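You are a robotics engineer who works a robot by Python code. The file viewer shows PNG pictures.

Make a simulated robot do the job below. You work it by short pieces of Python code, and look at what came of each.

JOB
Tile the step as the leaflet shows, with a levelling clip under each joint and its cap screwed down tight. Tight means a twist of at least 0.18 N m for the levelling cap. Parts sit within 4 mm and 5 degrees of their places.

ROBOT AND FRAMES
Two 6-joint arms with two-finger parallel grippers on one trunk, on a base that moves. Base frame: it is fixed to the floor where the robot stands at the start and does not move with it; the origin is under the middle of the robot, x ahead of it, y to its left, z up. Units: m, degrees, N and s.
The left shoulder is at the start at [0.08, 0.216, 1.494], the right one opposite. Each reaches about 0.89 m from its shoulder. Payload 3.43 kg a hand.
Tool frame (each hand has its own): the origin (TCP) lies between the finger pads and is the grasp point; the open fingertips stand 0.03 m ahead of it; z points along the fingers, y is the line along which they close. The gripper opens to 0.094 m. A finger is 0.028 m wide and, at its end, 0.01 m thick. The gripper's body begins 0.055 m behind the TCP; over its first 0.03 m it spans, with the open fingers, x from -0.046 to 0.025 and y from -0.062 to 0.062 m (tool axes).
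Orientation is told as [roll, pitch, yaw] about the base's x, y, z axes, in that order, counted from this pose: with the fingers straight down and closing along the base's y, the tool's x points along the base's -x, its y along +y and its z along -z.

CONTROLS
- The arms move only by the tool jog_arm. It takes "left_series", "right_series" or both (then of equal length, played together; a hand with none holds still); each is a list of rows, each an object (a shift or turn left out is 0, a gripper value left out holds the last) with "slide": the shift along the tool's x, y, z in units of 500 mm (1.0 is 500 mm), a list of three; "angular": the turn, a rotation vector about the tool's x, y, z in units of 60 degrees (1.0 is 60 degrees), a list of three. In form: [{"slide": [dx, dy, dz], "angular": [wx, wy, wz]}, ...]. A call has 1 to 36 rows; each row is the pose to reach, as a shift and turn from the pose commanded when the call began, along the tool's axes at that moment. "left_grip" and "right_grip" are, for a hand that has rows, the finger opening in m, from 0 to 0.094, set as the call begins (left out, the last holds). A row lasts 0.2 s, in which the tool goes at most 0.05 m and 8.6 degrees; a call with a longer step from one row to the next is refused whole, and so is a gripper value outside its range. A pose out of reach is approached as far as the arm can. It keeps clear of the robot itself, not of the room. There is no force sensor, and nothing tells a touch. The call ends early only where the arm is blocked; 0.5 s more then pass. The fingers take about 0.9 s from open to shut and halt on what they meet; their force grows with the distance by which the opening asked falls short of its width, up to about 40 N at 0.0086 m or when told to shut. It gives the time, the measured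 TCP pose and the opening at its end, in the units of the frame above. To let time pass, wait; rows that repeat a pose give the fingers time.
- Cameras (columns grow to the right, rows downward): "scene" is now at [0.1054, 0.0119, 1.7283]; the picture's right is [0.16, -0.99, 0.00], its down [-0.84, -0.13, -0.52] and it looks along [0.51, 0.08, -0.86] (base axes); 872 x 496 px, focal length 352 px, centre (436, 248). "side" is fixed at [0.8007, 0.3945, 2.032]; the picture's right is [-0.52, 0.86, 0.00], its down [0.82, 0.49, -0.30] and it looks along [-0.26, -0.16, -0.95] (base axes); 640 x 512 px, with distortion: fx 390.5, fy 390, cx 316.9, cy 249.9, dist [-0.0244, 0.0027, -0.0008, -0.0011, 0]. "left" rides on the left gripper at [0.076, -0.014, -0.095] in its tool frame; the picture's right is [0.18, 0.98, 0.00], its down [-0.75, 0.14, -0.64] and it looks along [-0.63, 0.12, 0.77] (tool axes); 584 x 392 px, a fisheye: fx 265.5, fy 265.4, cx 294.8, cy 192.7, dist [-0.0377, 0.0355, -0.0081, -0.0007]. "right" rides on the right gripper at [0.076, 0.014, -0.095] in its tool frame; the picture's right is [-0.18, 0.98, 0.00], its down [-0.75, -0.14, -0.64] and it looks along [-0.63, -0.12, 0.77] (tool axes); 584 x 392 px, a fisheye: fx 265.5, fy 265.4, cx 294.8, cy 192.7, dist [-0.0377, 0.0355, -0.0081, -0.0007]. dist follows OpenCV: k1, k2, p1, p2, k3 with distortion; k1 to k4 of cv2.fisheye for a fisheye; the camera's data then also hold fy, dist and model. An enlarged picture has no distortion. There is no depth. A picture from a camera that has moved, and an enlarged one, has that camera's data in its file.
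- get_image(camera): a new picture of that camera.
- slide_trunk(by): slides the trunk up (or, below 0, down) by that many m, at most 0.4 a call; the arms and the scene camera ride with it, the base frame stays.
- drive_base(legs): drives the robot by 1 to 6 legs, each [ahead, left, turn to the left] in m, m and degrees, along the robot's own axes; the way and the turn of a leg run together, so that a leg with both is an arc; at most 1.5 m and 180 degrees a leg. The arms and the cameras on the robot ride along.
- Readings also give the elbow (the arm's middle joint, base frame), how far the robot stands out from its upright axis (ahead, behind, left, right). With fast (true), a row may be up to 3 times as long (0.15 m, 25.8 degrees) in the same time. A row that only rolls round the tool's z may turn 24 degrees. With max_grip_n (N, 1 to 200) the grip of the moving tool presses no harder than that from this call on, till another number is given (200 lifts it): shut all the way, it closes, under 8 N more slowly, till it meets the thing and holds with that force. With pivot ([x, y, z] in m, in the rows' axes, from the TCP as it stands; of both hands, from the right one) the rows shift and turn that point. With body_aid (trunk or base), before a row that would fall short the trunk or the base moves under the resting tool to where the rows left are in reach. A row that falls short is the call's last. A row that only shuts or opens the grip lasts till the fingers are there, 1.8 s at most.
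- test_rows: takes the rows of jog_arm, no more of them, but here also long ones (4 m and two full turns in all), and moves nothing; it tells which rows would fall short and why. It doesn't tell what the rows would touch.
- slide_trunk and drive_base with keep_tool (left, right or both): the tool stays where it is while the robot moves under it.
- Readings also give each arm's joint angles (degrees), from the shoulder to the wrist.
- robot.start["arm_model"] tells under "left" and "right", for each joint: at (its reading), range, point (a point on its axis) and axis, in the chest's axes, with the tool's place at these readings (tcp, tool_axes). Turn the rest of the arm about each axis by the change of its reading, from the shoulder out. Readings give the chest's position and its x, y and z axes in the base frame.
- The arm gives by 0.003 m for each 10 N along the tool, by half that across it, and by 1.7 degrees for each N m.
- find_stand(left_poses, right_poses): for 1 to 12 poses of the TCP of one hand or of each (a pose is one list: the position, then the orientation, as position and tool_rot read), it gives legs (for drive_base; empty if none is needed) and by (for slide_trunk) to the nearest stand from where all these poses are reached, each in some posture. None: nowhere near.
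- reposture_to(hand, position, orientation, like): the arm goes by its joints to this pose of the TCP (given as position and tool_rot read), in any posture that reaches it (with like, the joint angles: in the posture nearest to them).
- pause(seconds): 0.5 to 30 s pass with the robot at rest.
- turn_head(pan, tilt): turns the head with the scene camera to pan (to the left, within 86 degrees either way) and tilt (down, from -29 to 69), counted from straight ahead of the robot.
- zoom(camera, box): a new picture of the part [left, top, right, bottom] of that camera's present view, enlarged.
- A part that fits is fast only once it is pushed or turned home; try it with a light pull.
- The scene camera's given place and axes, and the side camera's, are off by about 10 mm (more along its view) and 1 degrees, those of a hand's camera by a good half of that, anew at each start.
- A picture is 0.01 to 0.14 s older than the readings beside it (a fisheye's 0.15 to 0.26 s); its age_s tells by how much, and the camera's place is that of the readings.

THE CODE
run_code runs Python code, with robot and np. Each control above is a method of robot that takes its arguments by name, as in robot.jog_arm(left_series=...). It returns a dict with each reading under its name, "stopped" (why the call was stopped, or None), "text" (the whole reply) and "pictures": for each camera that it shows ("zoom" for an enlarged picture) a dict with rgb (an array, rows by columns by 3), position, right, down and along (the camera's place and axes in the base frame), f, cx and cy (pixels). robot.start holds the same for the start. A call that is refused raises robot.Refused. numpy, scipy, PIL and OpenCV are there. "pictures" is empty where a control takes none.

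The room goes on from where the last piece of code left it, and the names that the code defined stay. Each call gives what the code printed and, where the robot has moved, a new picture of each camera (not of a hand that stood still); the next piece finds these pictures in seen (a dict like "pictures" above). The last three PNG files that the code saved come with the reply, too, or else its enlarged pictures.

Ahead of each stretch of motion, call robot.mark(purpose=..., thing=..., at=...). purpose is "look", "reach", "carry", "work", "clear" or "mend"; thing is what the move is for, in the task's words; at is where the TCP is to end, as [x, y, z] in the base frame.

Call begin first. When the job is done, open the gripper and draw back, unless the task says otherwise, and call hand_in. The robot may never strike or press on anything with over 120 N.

Request:
begin()

```text
The code runs in /workdir/runs/start0.
time_s: 0.0
left_position: [0.5451, 0.3693, 1.0519]
left_tool_rot: [0.0, 0.0, 0.0]
left_opening: 0.094
left_joint angles: [18.3, 23.8, 0.0, 87.3, 0.0, -111.0, -18.3]
left_elbow: [0.2533, 0.2713, 1.1784]
right_position: [0.515, -0.1552, 1.0521]
right_tool_rot: [0.0, 0.0, 0.0]
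right_opening: 0.0938
right_joint angles: [-7.8, 15.9, 0.0, 99.2, 0.0, -115.1, 7.8]
right_elbow: [0.2118, -0.196, 1.1552]
trunk travel left (down, up): [-0.826, 0.014]
robot x, y, heading: [-0.006, 0.0044, -0.1]
stands out: [0.594, 0.332, 0.431, 0.304]
chest position: [0.0002, -0.0009, 1.4944]
chest axes: [[1.0, 0.0, -0.0002], [0.0, 1.0, 0.0], [0.0002, 0.0, 1.0]]
head pan, tilt: [8.9, 58.8]
at 0 s; pictures: scene, right, left, side
```

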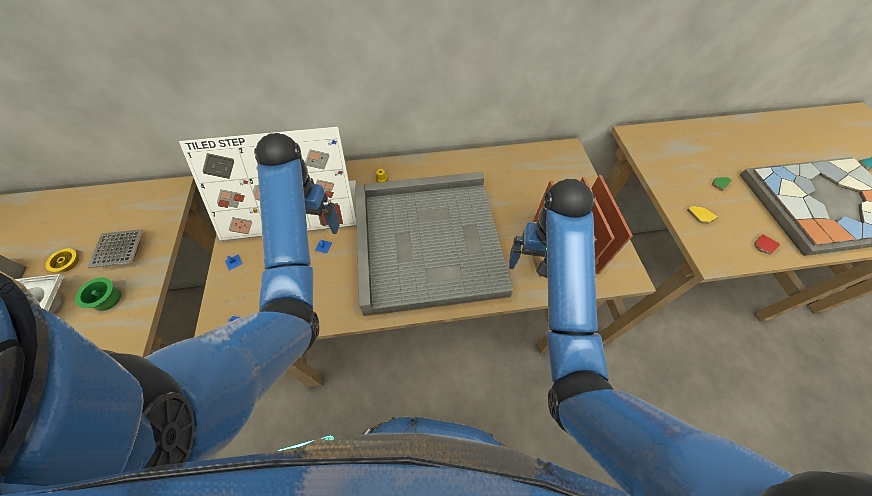

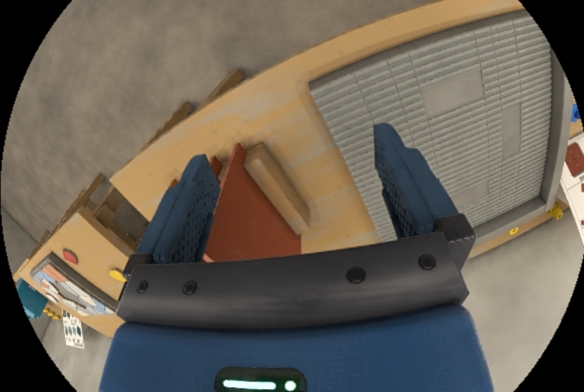

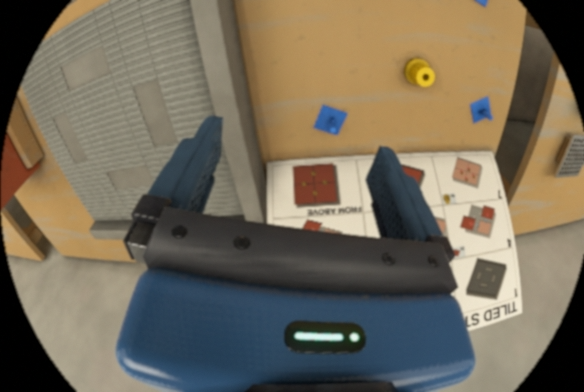

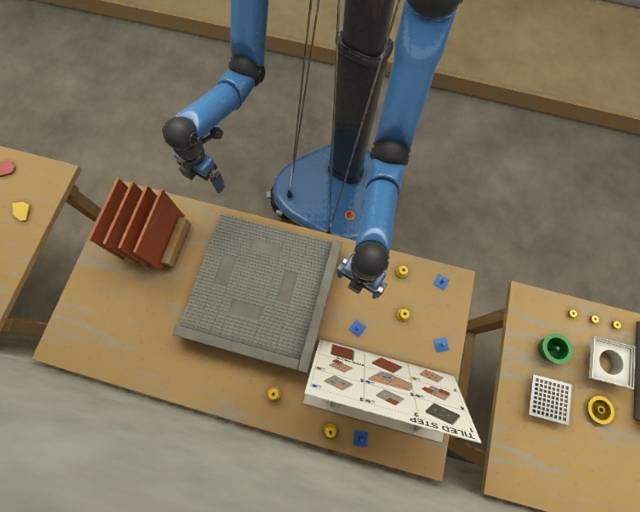

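```python
print(robot.start.keys())
print(robot.start['arm_model'])
for c,p in robot.start['pictures'].items():
    print(c,{k:v for k,v in p.items() if k!='rgb'})
from PIL import Image
def sv(r,name):
    p=r['pictures']; p=p.get('zoom') or list(p.values())[0]
    Image.fromarray(p['rgb']).save(name); return p
a=sv(robot.zoom(camera='scene',box=[170,115,370,250]),'a.png')
b=sv(robot.zoom(camera='side',box=[295,330,490,450]),'b.png')
c=sv(robot.zoom(camera='left',box=[250,130,540,340]),'c.png')
print({k:v for k,v in a.items() if k!='rgb'}, a['rgb'].shape)
```

```text
dict_keys(['stopped', 'text', 'time_s', 'left_position', 'left_tool_rot', 'left_opening', 'left_joint angles', 'left_elbow', 'right_position', 'right_tool_rot', 'right_opening', 'right_joint angles', 'right_elbow', 'trunk travel left (down, up)', 'robot x, y, heading', 'stands out', 'chest position', 'chest axes', 'head pan, tilt', 'pictures', 'arm_model'])
{'left': {'at': [18.27, 23.79, 0.0, 87.25, 0.0, -111.04, -18.27], 'range': [[-107.0, 107.0], [-66.0, 124.0], [0.0, 0.0], [2.0, 147.0], [-164.0, 164.0], [-115.0, 115.0], [-172.0, 172.0]], 'point': [[0.0796, 0.2156, 0.1021], [0.0796, 0.2156, 0.0002], [0.1213, 0.2293, -0.0992], [0.2507, 0.272, -0.3164], [0.3534, 0.3059, -0.3145], [0.5447, 0.3691, -0.2369], [0.5448, 0.3691, -0.3069]], 'axis': [[-0.0002, 0.0, 1.0], [0.3135, -0.9496, 0.0], [0.0, 0.0, 0.0], [0.3135, -0.9496, 0.0], [-0.8862, -0.2926, -0.3592], [0.3135, -0.9496, 0.0], [-0.0003, -0.0001, 1.0]], 'slides': [False, False, False, False, False, False, False], 'tcp': [0.5448, 0.3691, -0.4419], 'tool_axes': [[-1.0, 0.0, -0.0003], [0.0, 1.0, 0.0001], [0.0003, 0.0001, -1.0]]}, 'right': {'at': [-7.75, 15.93, 0.0, 99.15, 0.0, -115.08, 7.75], 'range': [[-107.0, 107.0], [-66.0, 124.0], [0.0, 0.0], [2.0, 147.0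], [-164.0, 164.0], [-115.0, 115.0], [-172.0, 172.0]], 'point': [[0.0796, -0.2157, 0.1021], [0.0796, -0.2157, 0.0002], [0.1092, -0.2117, -0.1043], [0.2135, -0.1975, -0.3381], [0.3203, -0.1829, -0.3285], [0.514, -0.1566, -0.2369], [0.5141, -0.1566, -0.3069]], 'axis': [[0.0002, 0.0, -1.0], [0.1349, -0.9909, 0.0], [0.0, 0.0, 0.0], [0.1349, -0.9909, 0.0], [0.8973, 0.1222, 0.4241], [0.1349, -0.9909, 0.0001], [0.0002, 0.0, -1.0]], 'slides': [False, False, False, False, False, False, False], 'tcp': [0.5141, -0.1566, -0.4419], 'tool_axes': [[-1.0, 0.0, -0.0002], [0.0, 1.0, 0.0], [0.0002, 0.0, -1.0]]}}
scene {'position': array([0.1054, 0.0119, 1.7283]), 'right': array([ 0.1553, -0.9879,  0.    ]), 'down': array([-0.845 , -0.1328, -0.5181]), 'along': array([ 0.5118,  0.0804, -0.8553]), 'f': 352.5, 'cx': 436.0, 'cy': 248.0, 'age_s': 0.046}
right {'position': array([ 0.4367, -0.1418,  1.147 ]), 'right': array([ 0.1826,  0.9832, -0.0019]), 'down': array([ 0.7551, -0.1391,  0.6407]), 'along': array([ 0.6297, -0.1184, -0.7678]), 'f': 265.5, 'cx': 294.8, 'cy': 192.7, 'fy': 265.4, 'dist': array([-0.0377,  0.0355, -0.0081, -0.0007]), 'model': 'fisheye', 'age_s': 0.237}
left {'position': array([0.4694, 0.3557, 1.1458]), 'right': array([-1.838e-01,  9.829e-01, -3.000e-04]), 'down': array([0.7537, 0.1413, 0.6417]), 'along': array([ 0.6309,  0.1177, -0.7669]), 'f': 265.5, 'cx': 294.8, 'cy': 192.7, 'fy': 265.4, 'dist': array([-0.0377,  0.0355, -0.0081, -0.0007]), 'model': 'fisheye', 'age_s': 0.235}
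side {'position': array([0.8007, 0.3945, 2.032 ]), 'right': array([-0.5174,  0.8558,  0.    ]), 'down': array([ 0.8154,  0.493 , -0.3034]), 'along': array([-0.2597, -0.157 , -0.9529]), 'f': 390.5, 'cx': 316.9, 'cy': 249.9, 'fy': 390.0, 'dist': array([-0.0244,  0.0027, -0.0008, -0.0011,  0.    ]), 'model': 'radial', 'age_s': 0.049}
{'position': array([0.1054, 0.0119, 1.7283]), 'right': array([ 0.1553, -0.9879,  0.    ]), 'down': array([-0.845 , -0.1328, -0.5181]), 'along': array([ 0.5118,  0.0804, -0.8553]), 'f': 1295.2, 'cx': 1045.9, 'cy': 488.7, 'age_s': 0.046} (496, 872, 3)
at 0 s; pictures: a.png, b.png, c.png
```

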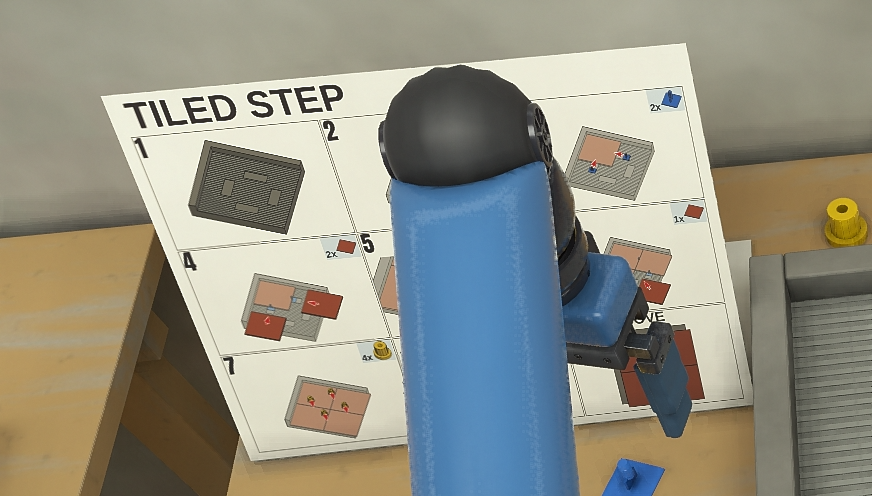

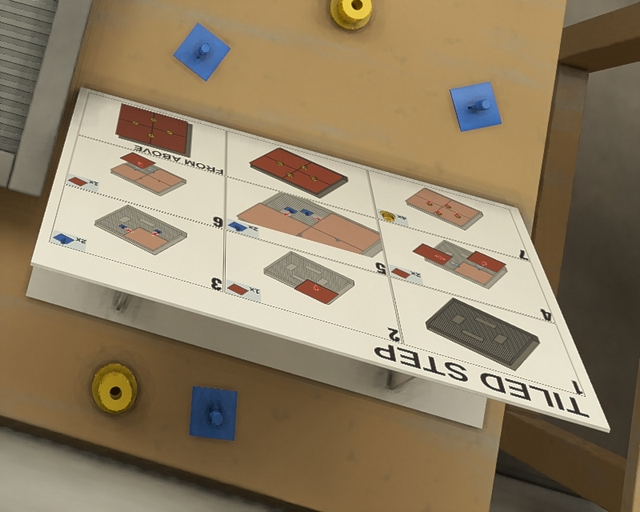

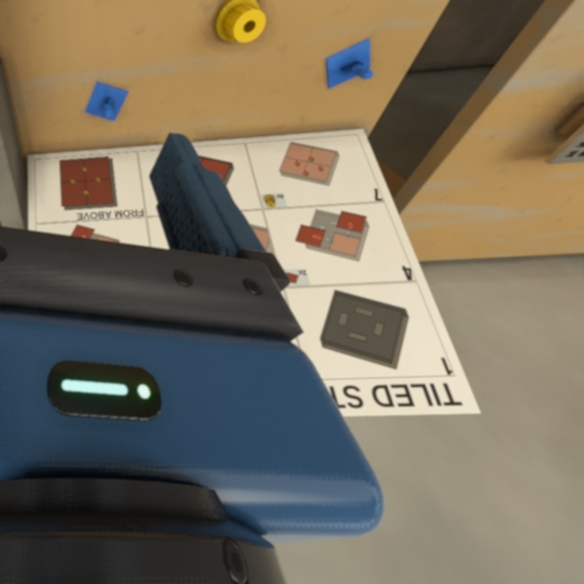

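```python
import cv2
def Z(cam,box,name=None,rot=False,scale=1):
    p=robot.zoom(camera=cam,box=box)['pictures']['zoom']
    im=p['rgb']
    if rot: im=im[::-1,::-1]
    if scale!=1: im=cv2.resize(np.ascontiguousarray(im),None,fx=scale,fy=scale,interpolation=cv2.INTER_CUBIC)
    if name: Image.fromarray(np.ascontiguousarray(im)).save(name)
    return p
Z('side',[310,345,390,405],'a.png',True,2)
Z('side',[355,350,435,410],'b.png',True,2)
Z('side',[400,360,480,430],'c.png',True,2)
```

```text
at 0 s; pictures: a.png, b.png, c.png
```

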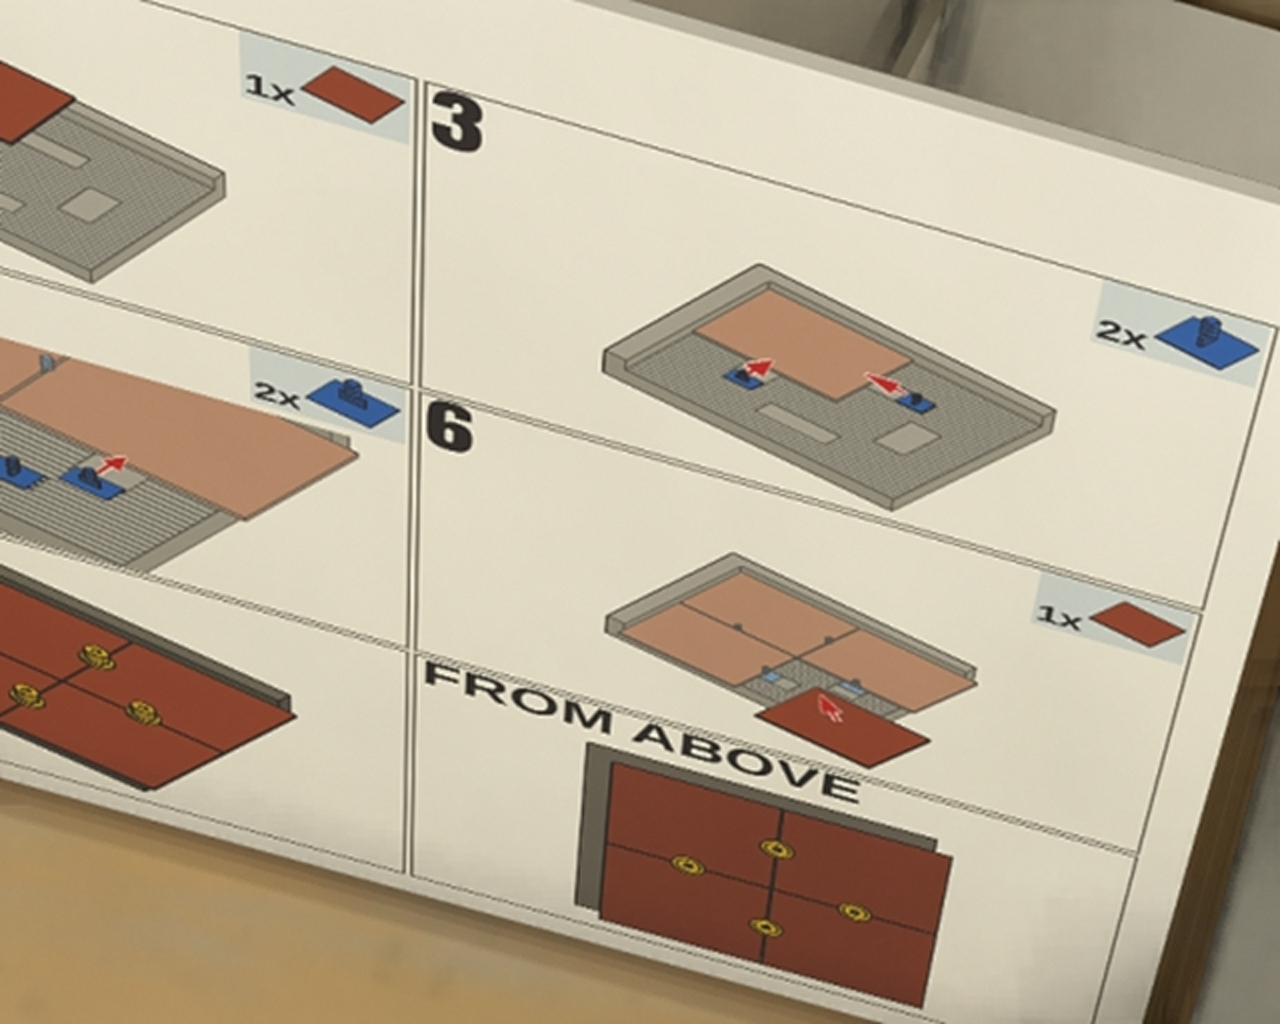

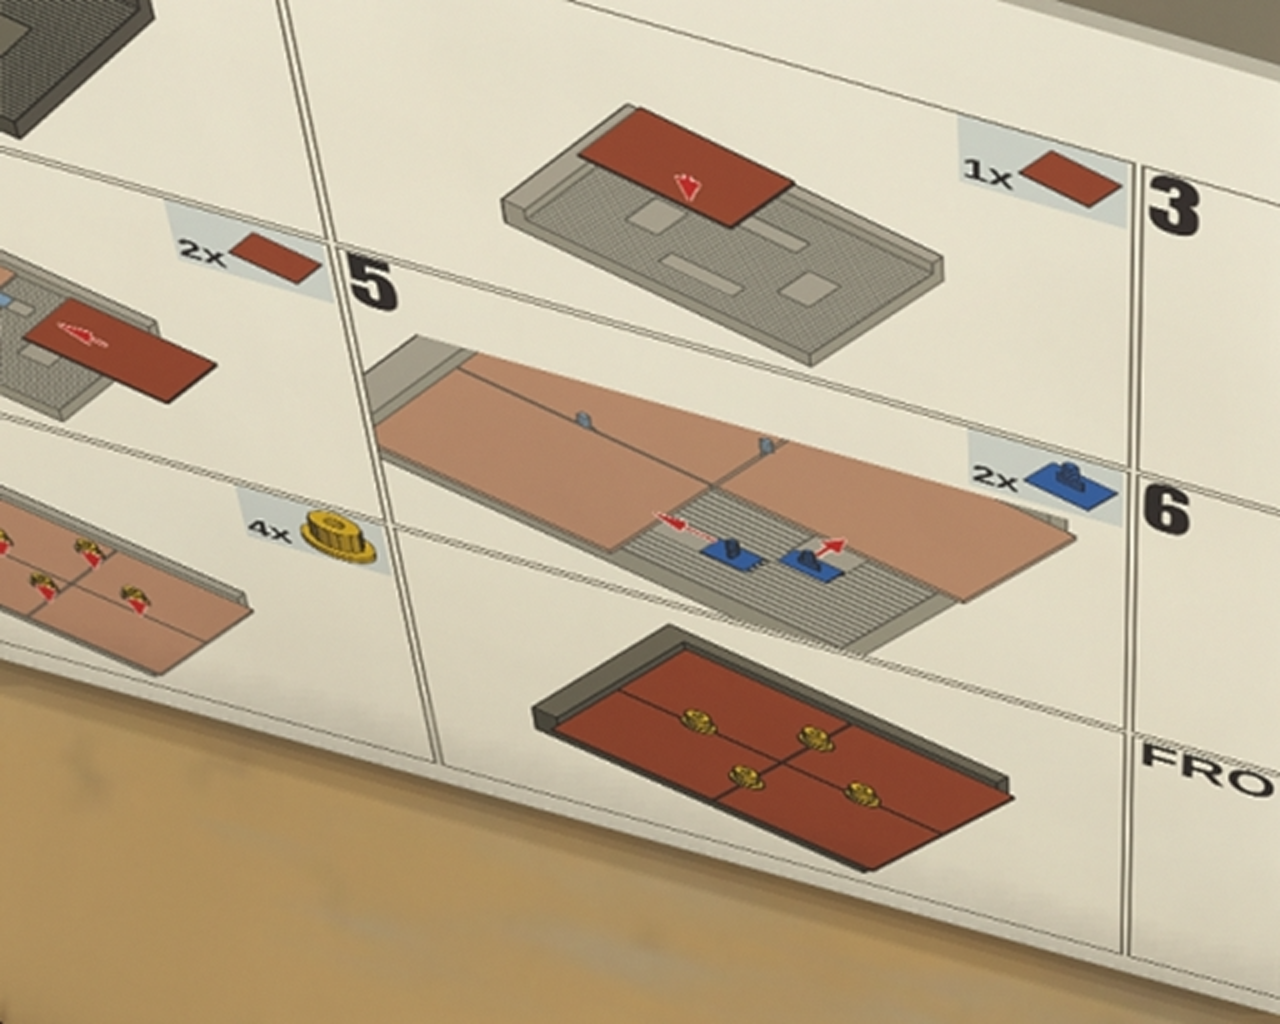

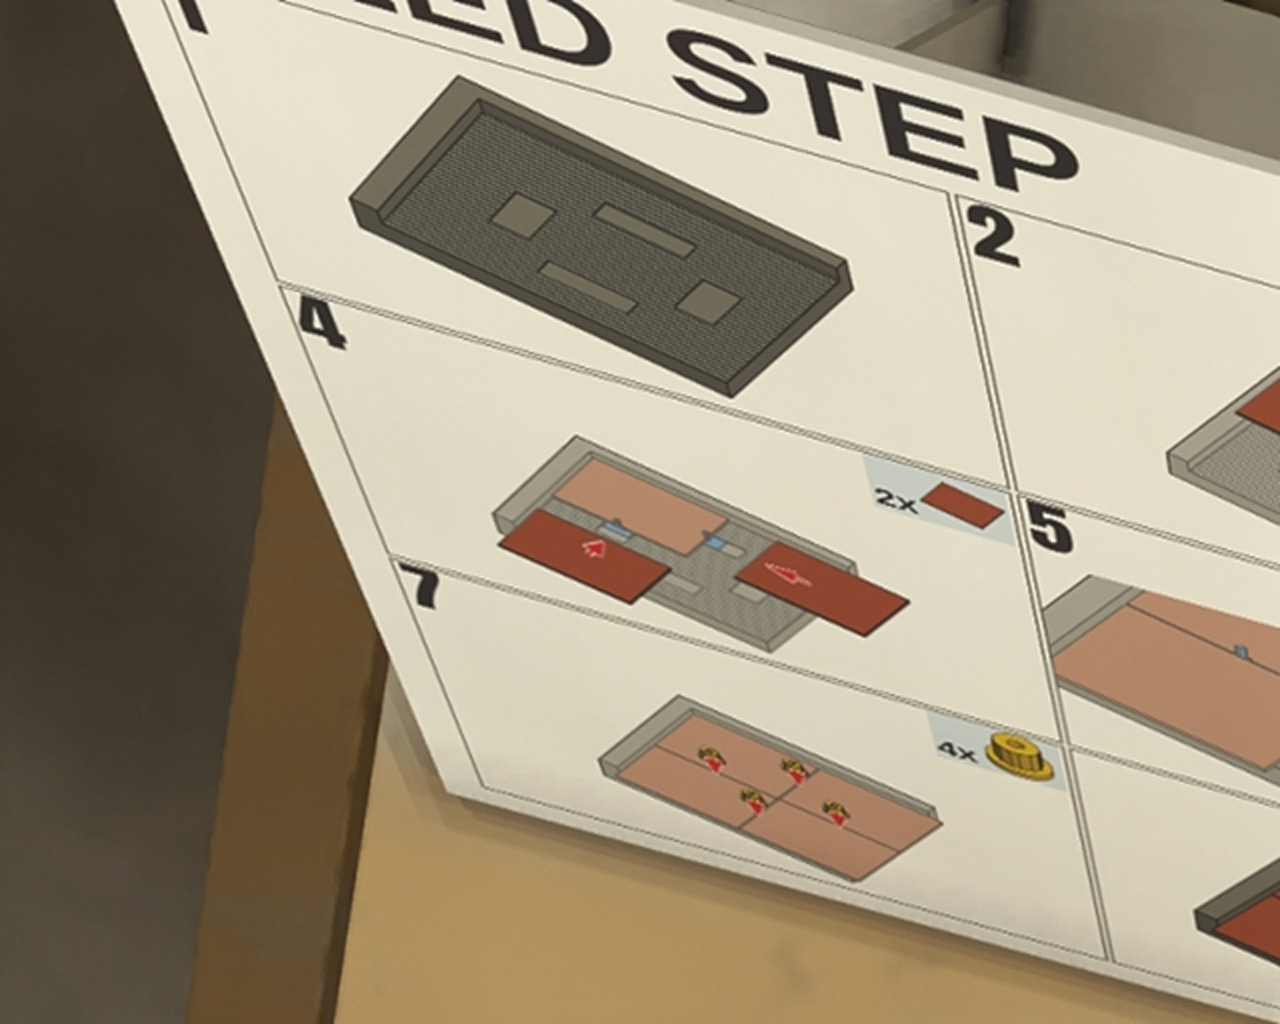

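```python
Z('scene',[290,135,360,205],'a.png',False,1.5)
Z('scene',[195,140,275,190],'b.png',False,1.5)
Z('scene',[205,180,280,240],'c.png',False,1.5)
```

```text
at 0 s; pictures: a.png, b.png, c.png
```

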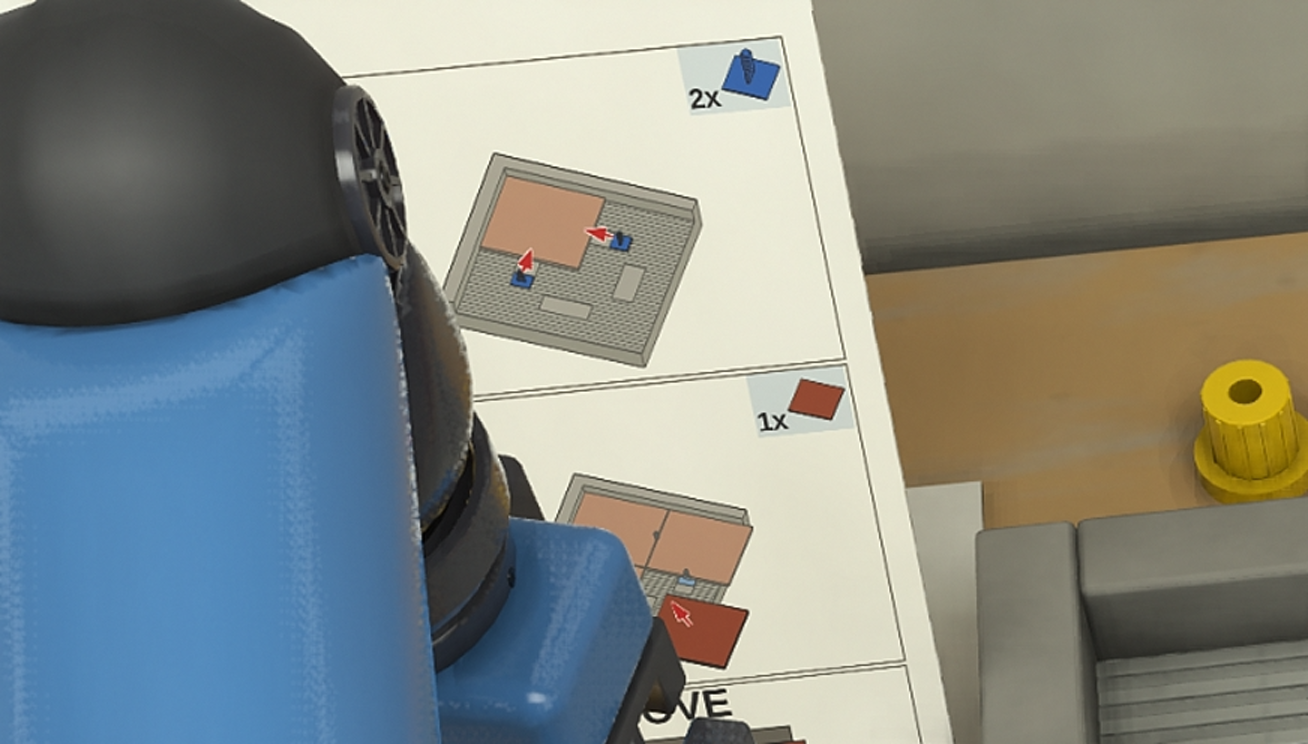

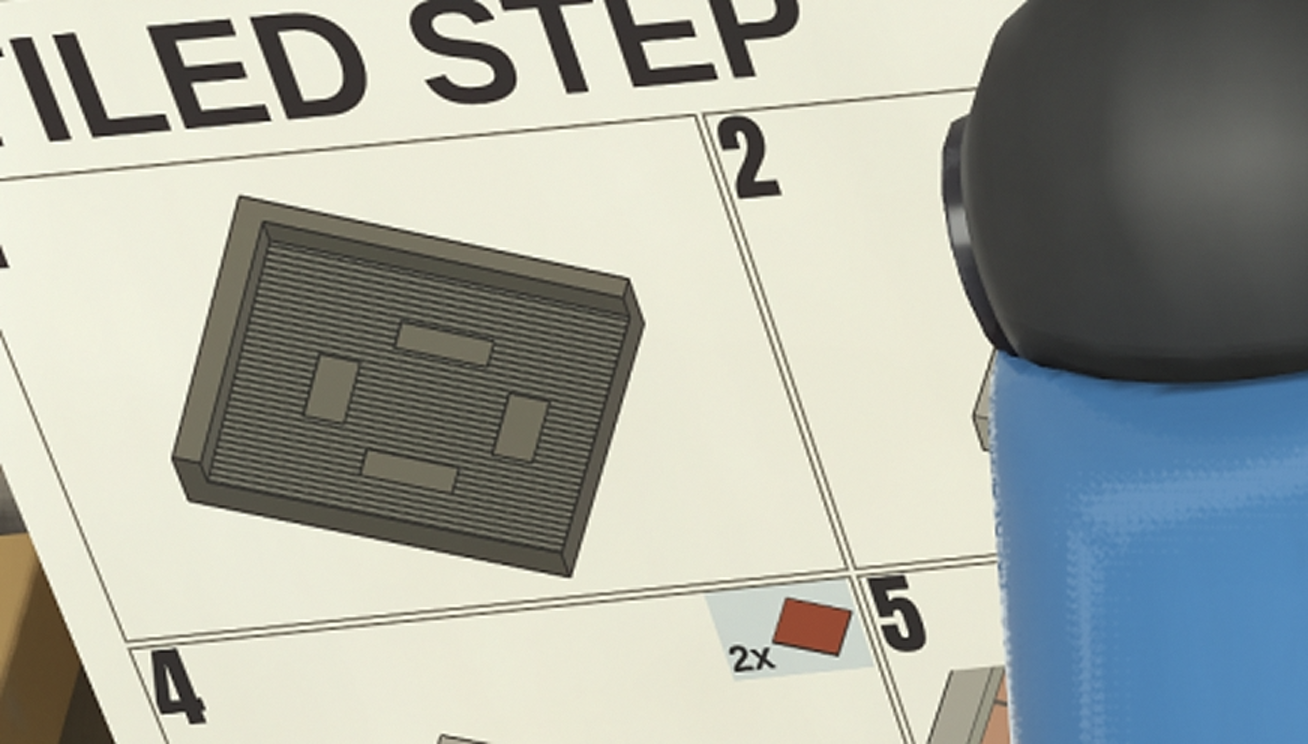

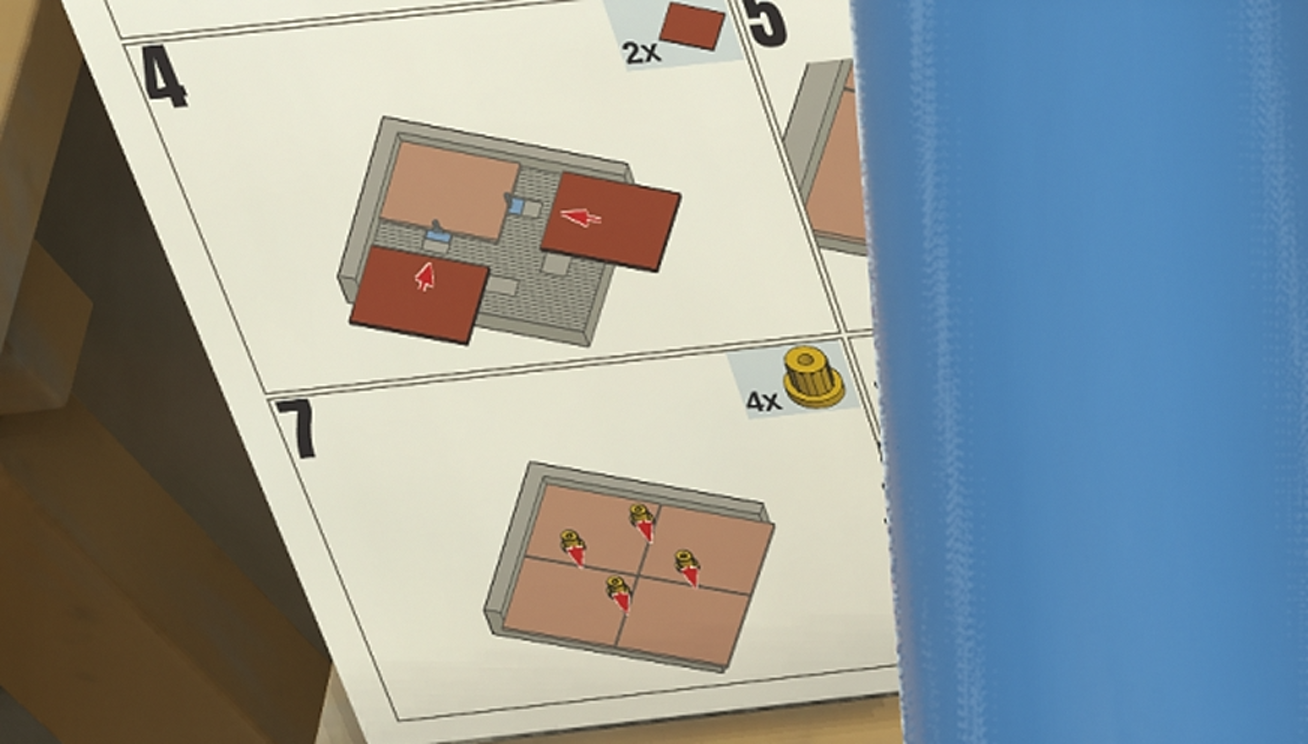

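```python
S1=Z('scene',[345,160,525,325],'a.png',False,1.6)
D1=Z('side',[165,200,350,380],'b.png',False,2)
D2=Z('side',[80,165,200,280],'c.png',False,2)
for p in (S1,D1,D2): print({k:v for k,v in p.items() if k!='rgb'},p['rgb'].shape)
```

```text
{'position': array([0.1054, 0.0119, 1.7283]), 'right': array([ 0.1553, -0.9879,  0.    ]), 'down': array([-0.845 , -0.1328, -0.5181]), 'along': array([ 0.5118,  0.0804, -0.8553]), 'f': 1059.7, 'cx': 439.0, 'cy': 264.5, 'age_s': 0.046} (496, 872, 3)
{'position': array([0.8007, 0.3945, 2.032 ]), 'right': array([-0.5174,  0.8558,  0.    ]), 'down': array([ 0.8154,  0.493 , -0.3034]), 'along': array([-0.2597, -0.157 , -0.9529]), 'f': 1103.1, 'cx': 488.5, 'cy': 141.4, 'age_s': 0.049} (512, 640, 3)
{'position': array([0.8007, 0.3945, 2.032 ]), 'right': array([-0.5174,  0.8558,  0.    ]), 'down': array([ 0.8154,  0.493 , -0.3034]), 'along': array([-0.2597, -0.157 , -0.9529]), 'f': 1723.4, 'cx': 1104.8, 'cy': 377.5, 'age_s': 0.049} (512, 640, 3)
at 0 s; pictures: a.png, b.png, c.png
```

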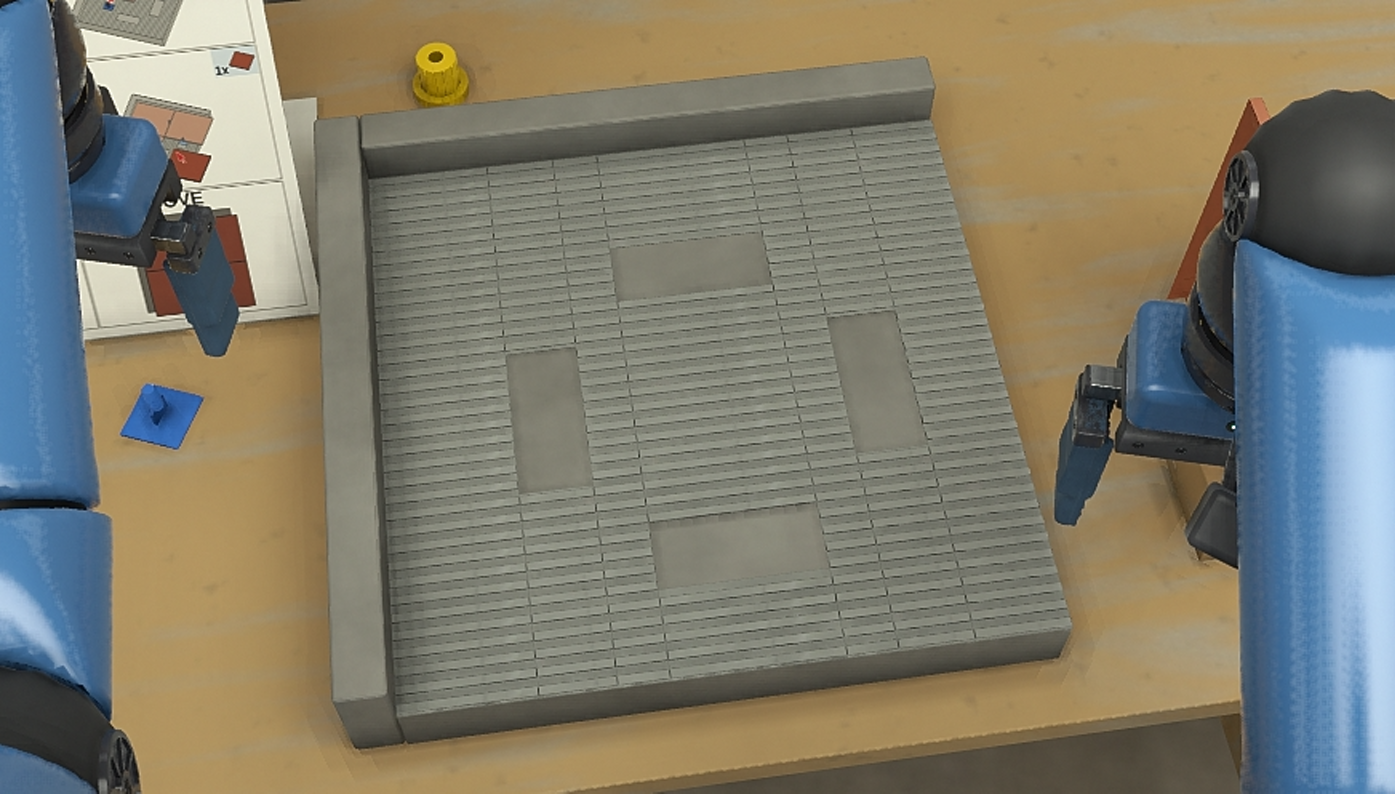

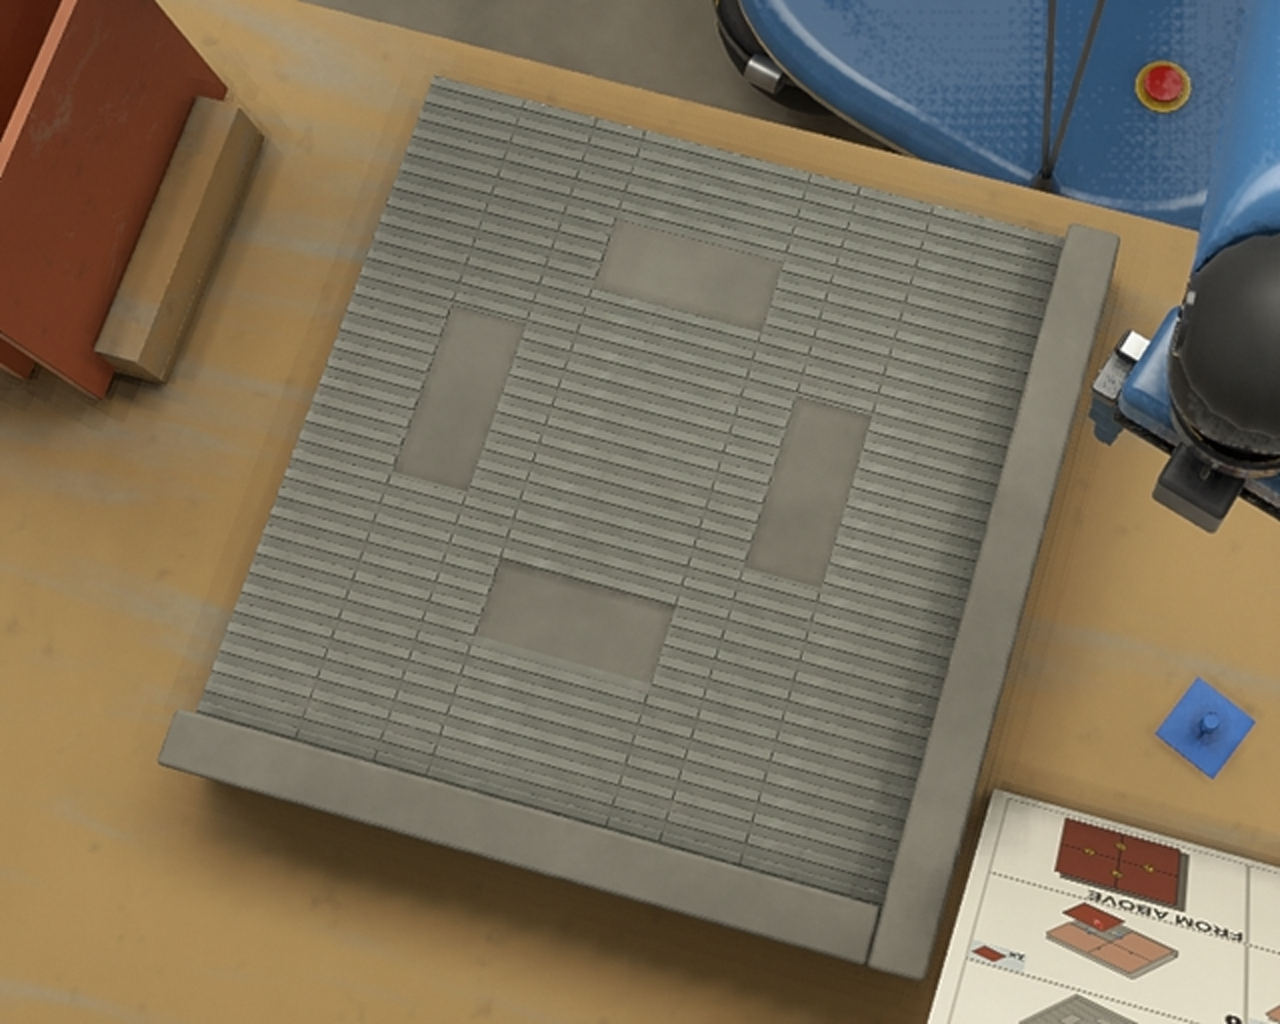

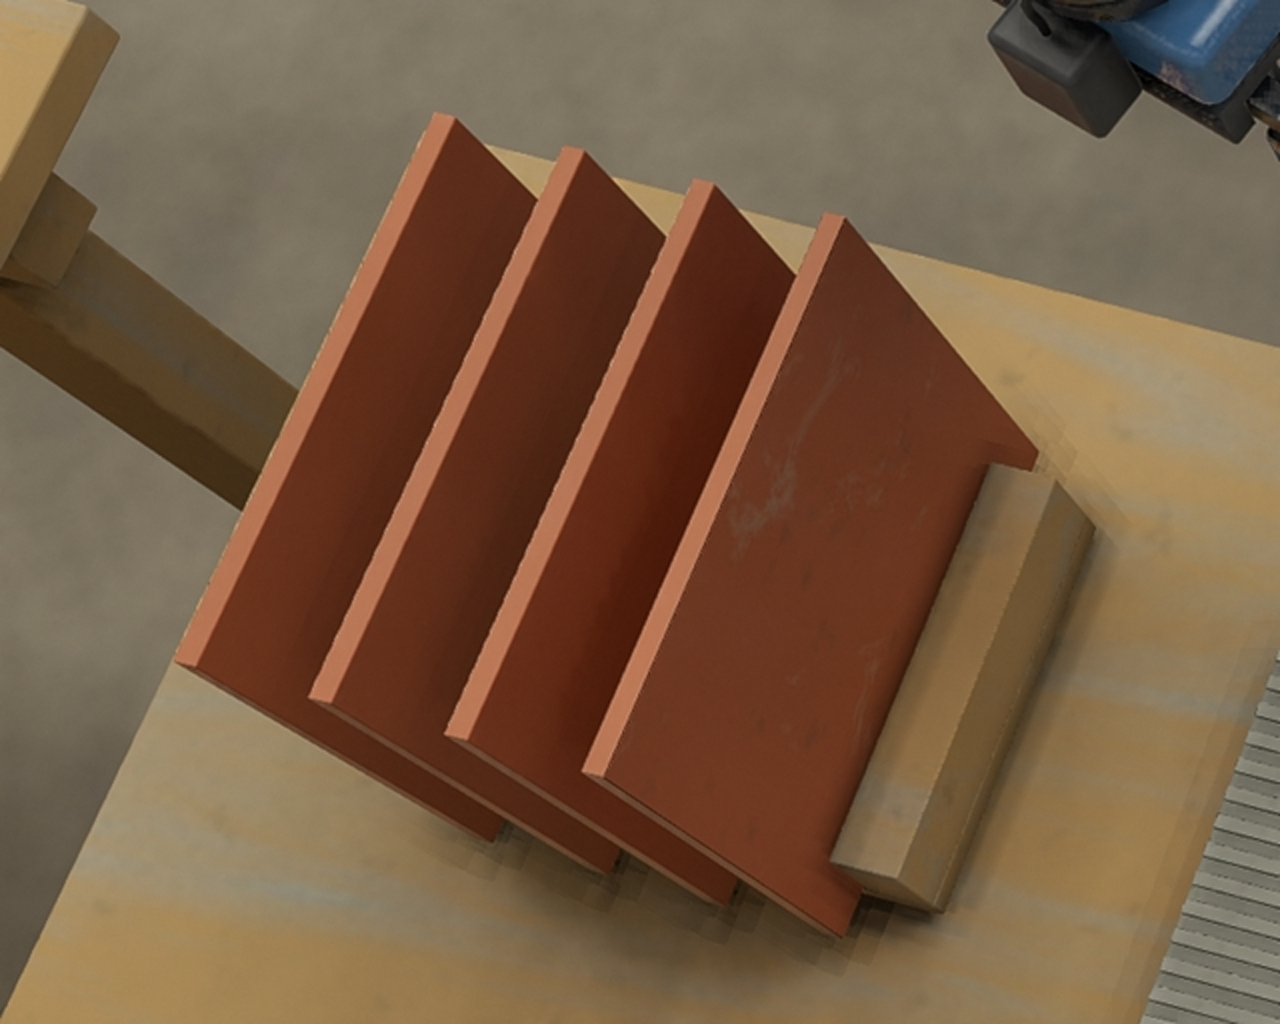

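```python
S2=Z('scene',[500,160,660,300],'a.png',False,1.6)
R1=Z('right',[140,110,340,280],'b.png',False,2)
D3=Z('side',[340,255,470,360],'c.png',False,2)
for p in (S2,R1,D3): print({k:v for k,v in p.items() if k!='rgb'},p['rgb'].shape)
```

```text
{'position': array([0.1054, 0.0119, 1.7283]), 'right': array([ 0.1553, -0.9879,  0.    ]), 'down': array([-0.845 , -0.1328, -0.5181]), 'along': array([ 0.5118,  0.0804, -0.8553]), 'f': 1248.9, 'cx': -74.2, 'cy': 311.8, 'age_s': 0.046} (496, 872, 3)
{'position': array([ 0.4367, -0.1418,  1.147 ]), 'right': array([ 0.1826,  0.9832, -0.0019]), 'down': array([ 0.7551, -0.1391,  0.6407]), 'along': array([ 0.6297, -0.1184, -0.7678]), 'f': 664.6, 'cx': 464.7, 'cy': 284.3, 'age_s': 0.237} (584, 584, 3)
{'position': array([0.8007, 0.3945, 2.032 ]), 'right': array([-0.5174,  0.8558,  0.    ]), 'down': array([ 0.8154,  0.493 , -0.3034]), 'along': array([-0.2597, -0.157 , -0.9529]), 'f': 1886.7, 'cx': -108.7, 'cy': -24.7, 'age_s': 0.049} (512, 640, 3)
at 0 s; pictures: a.png, b.png, c.png
```

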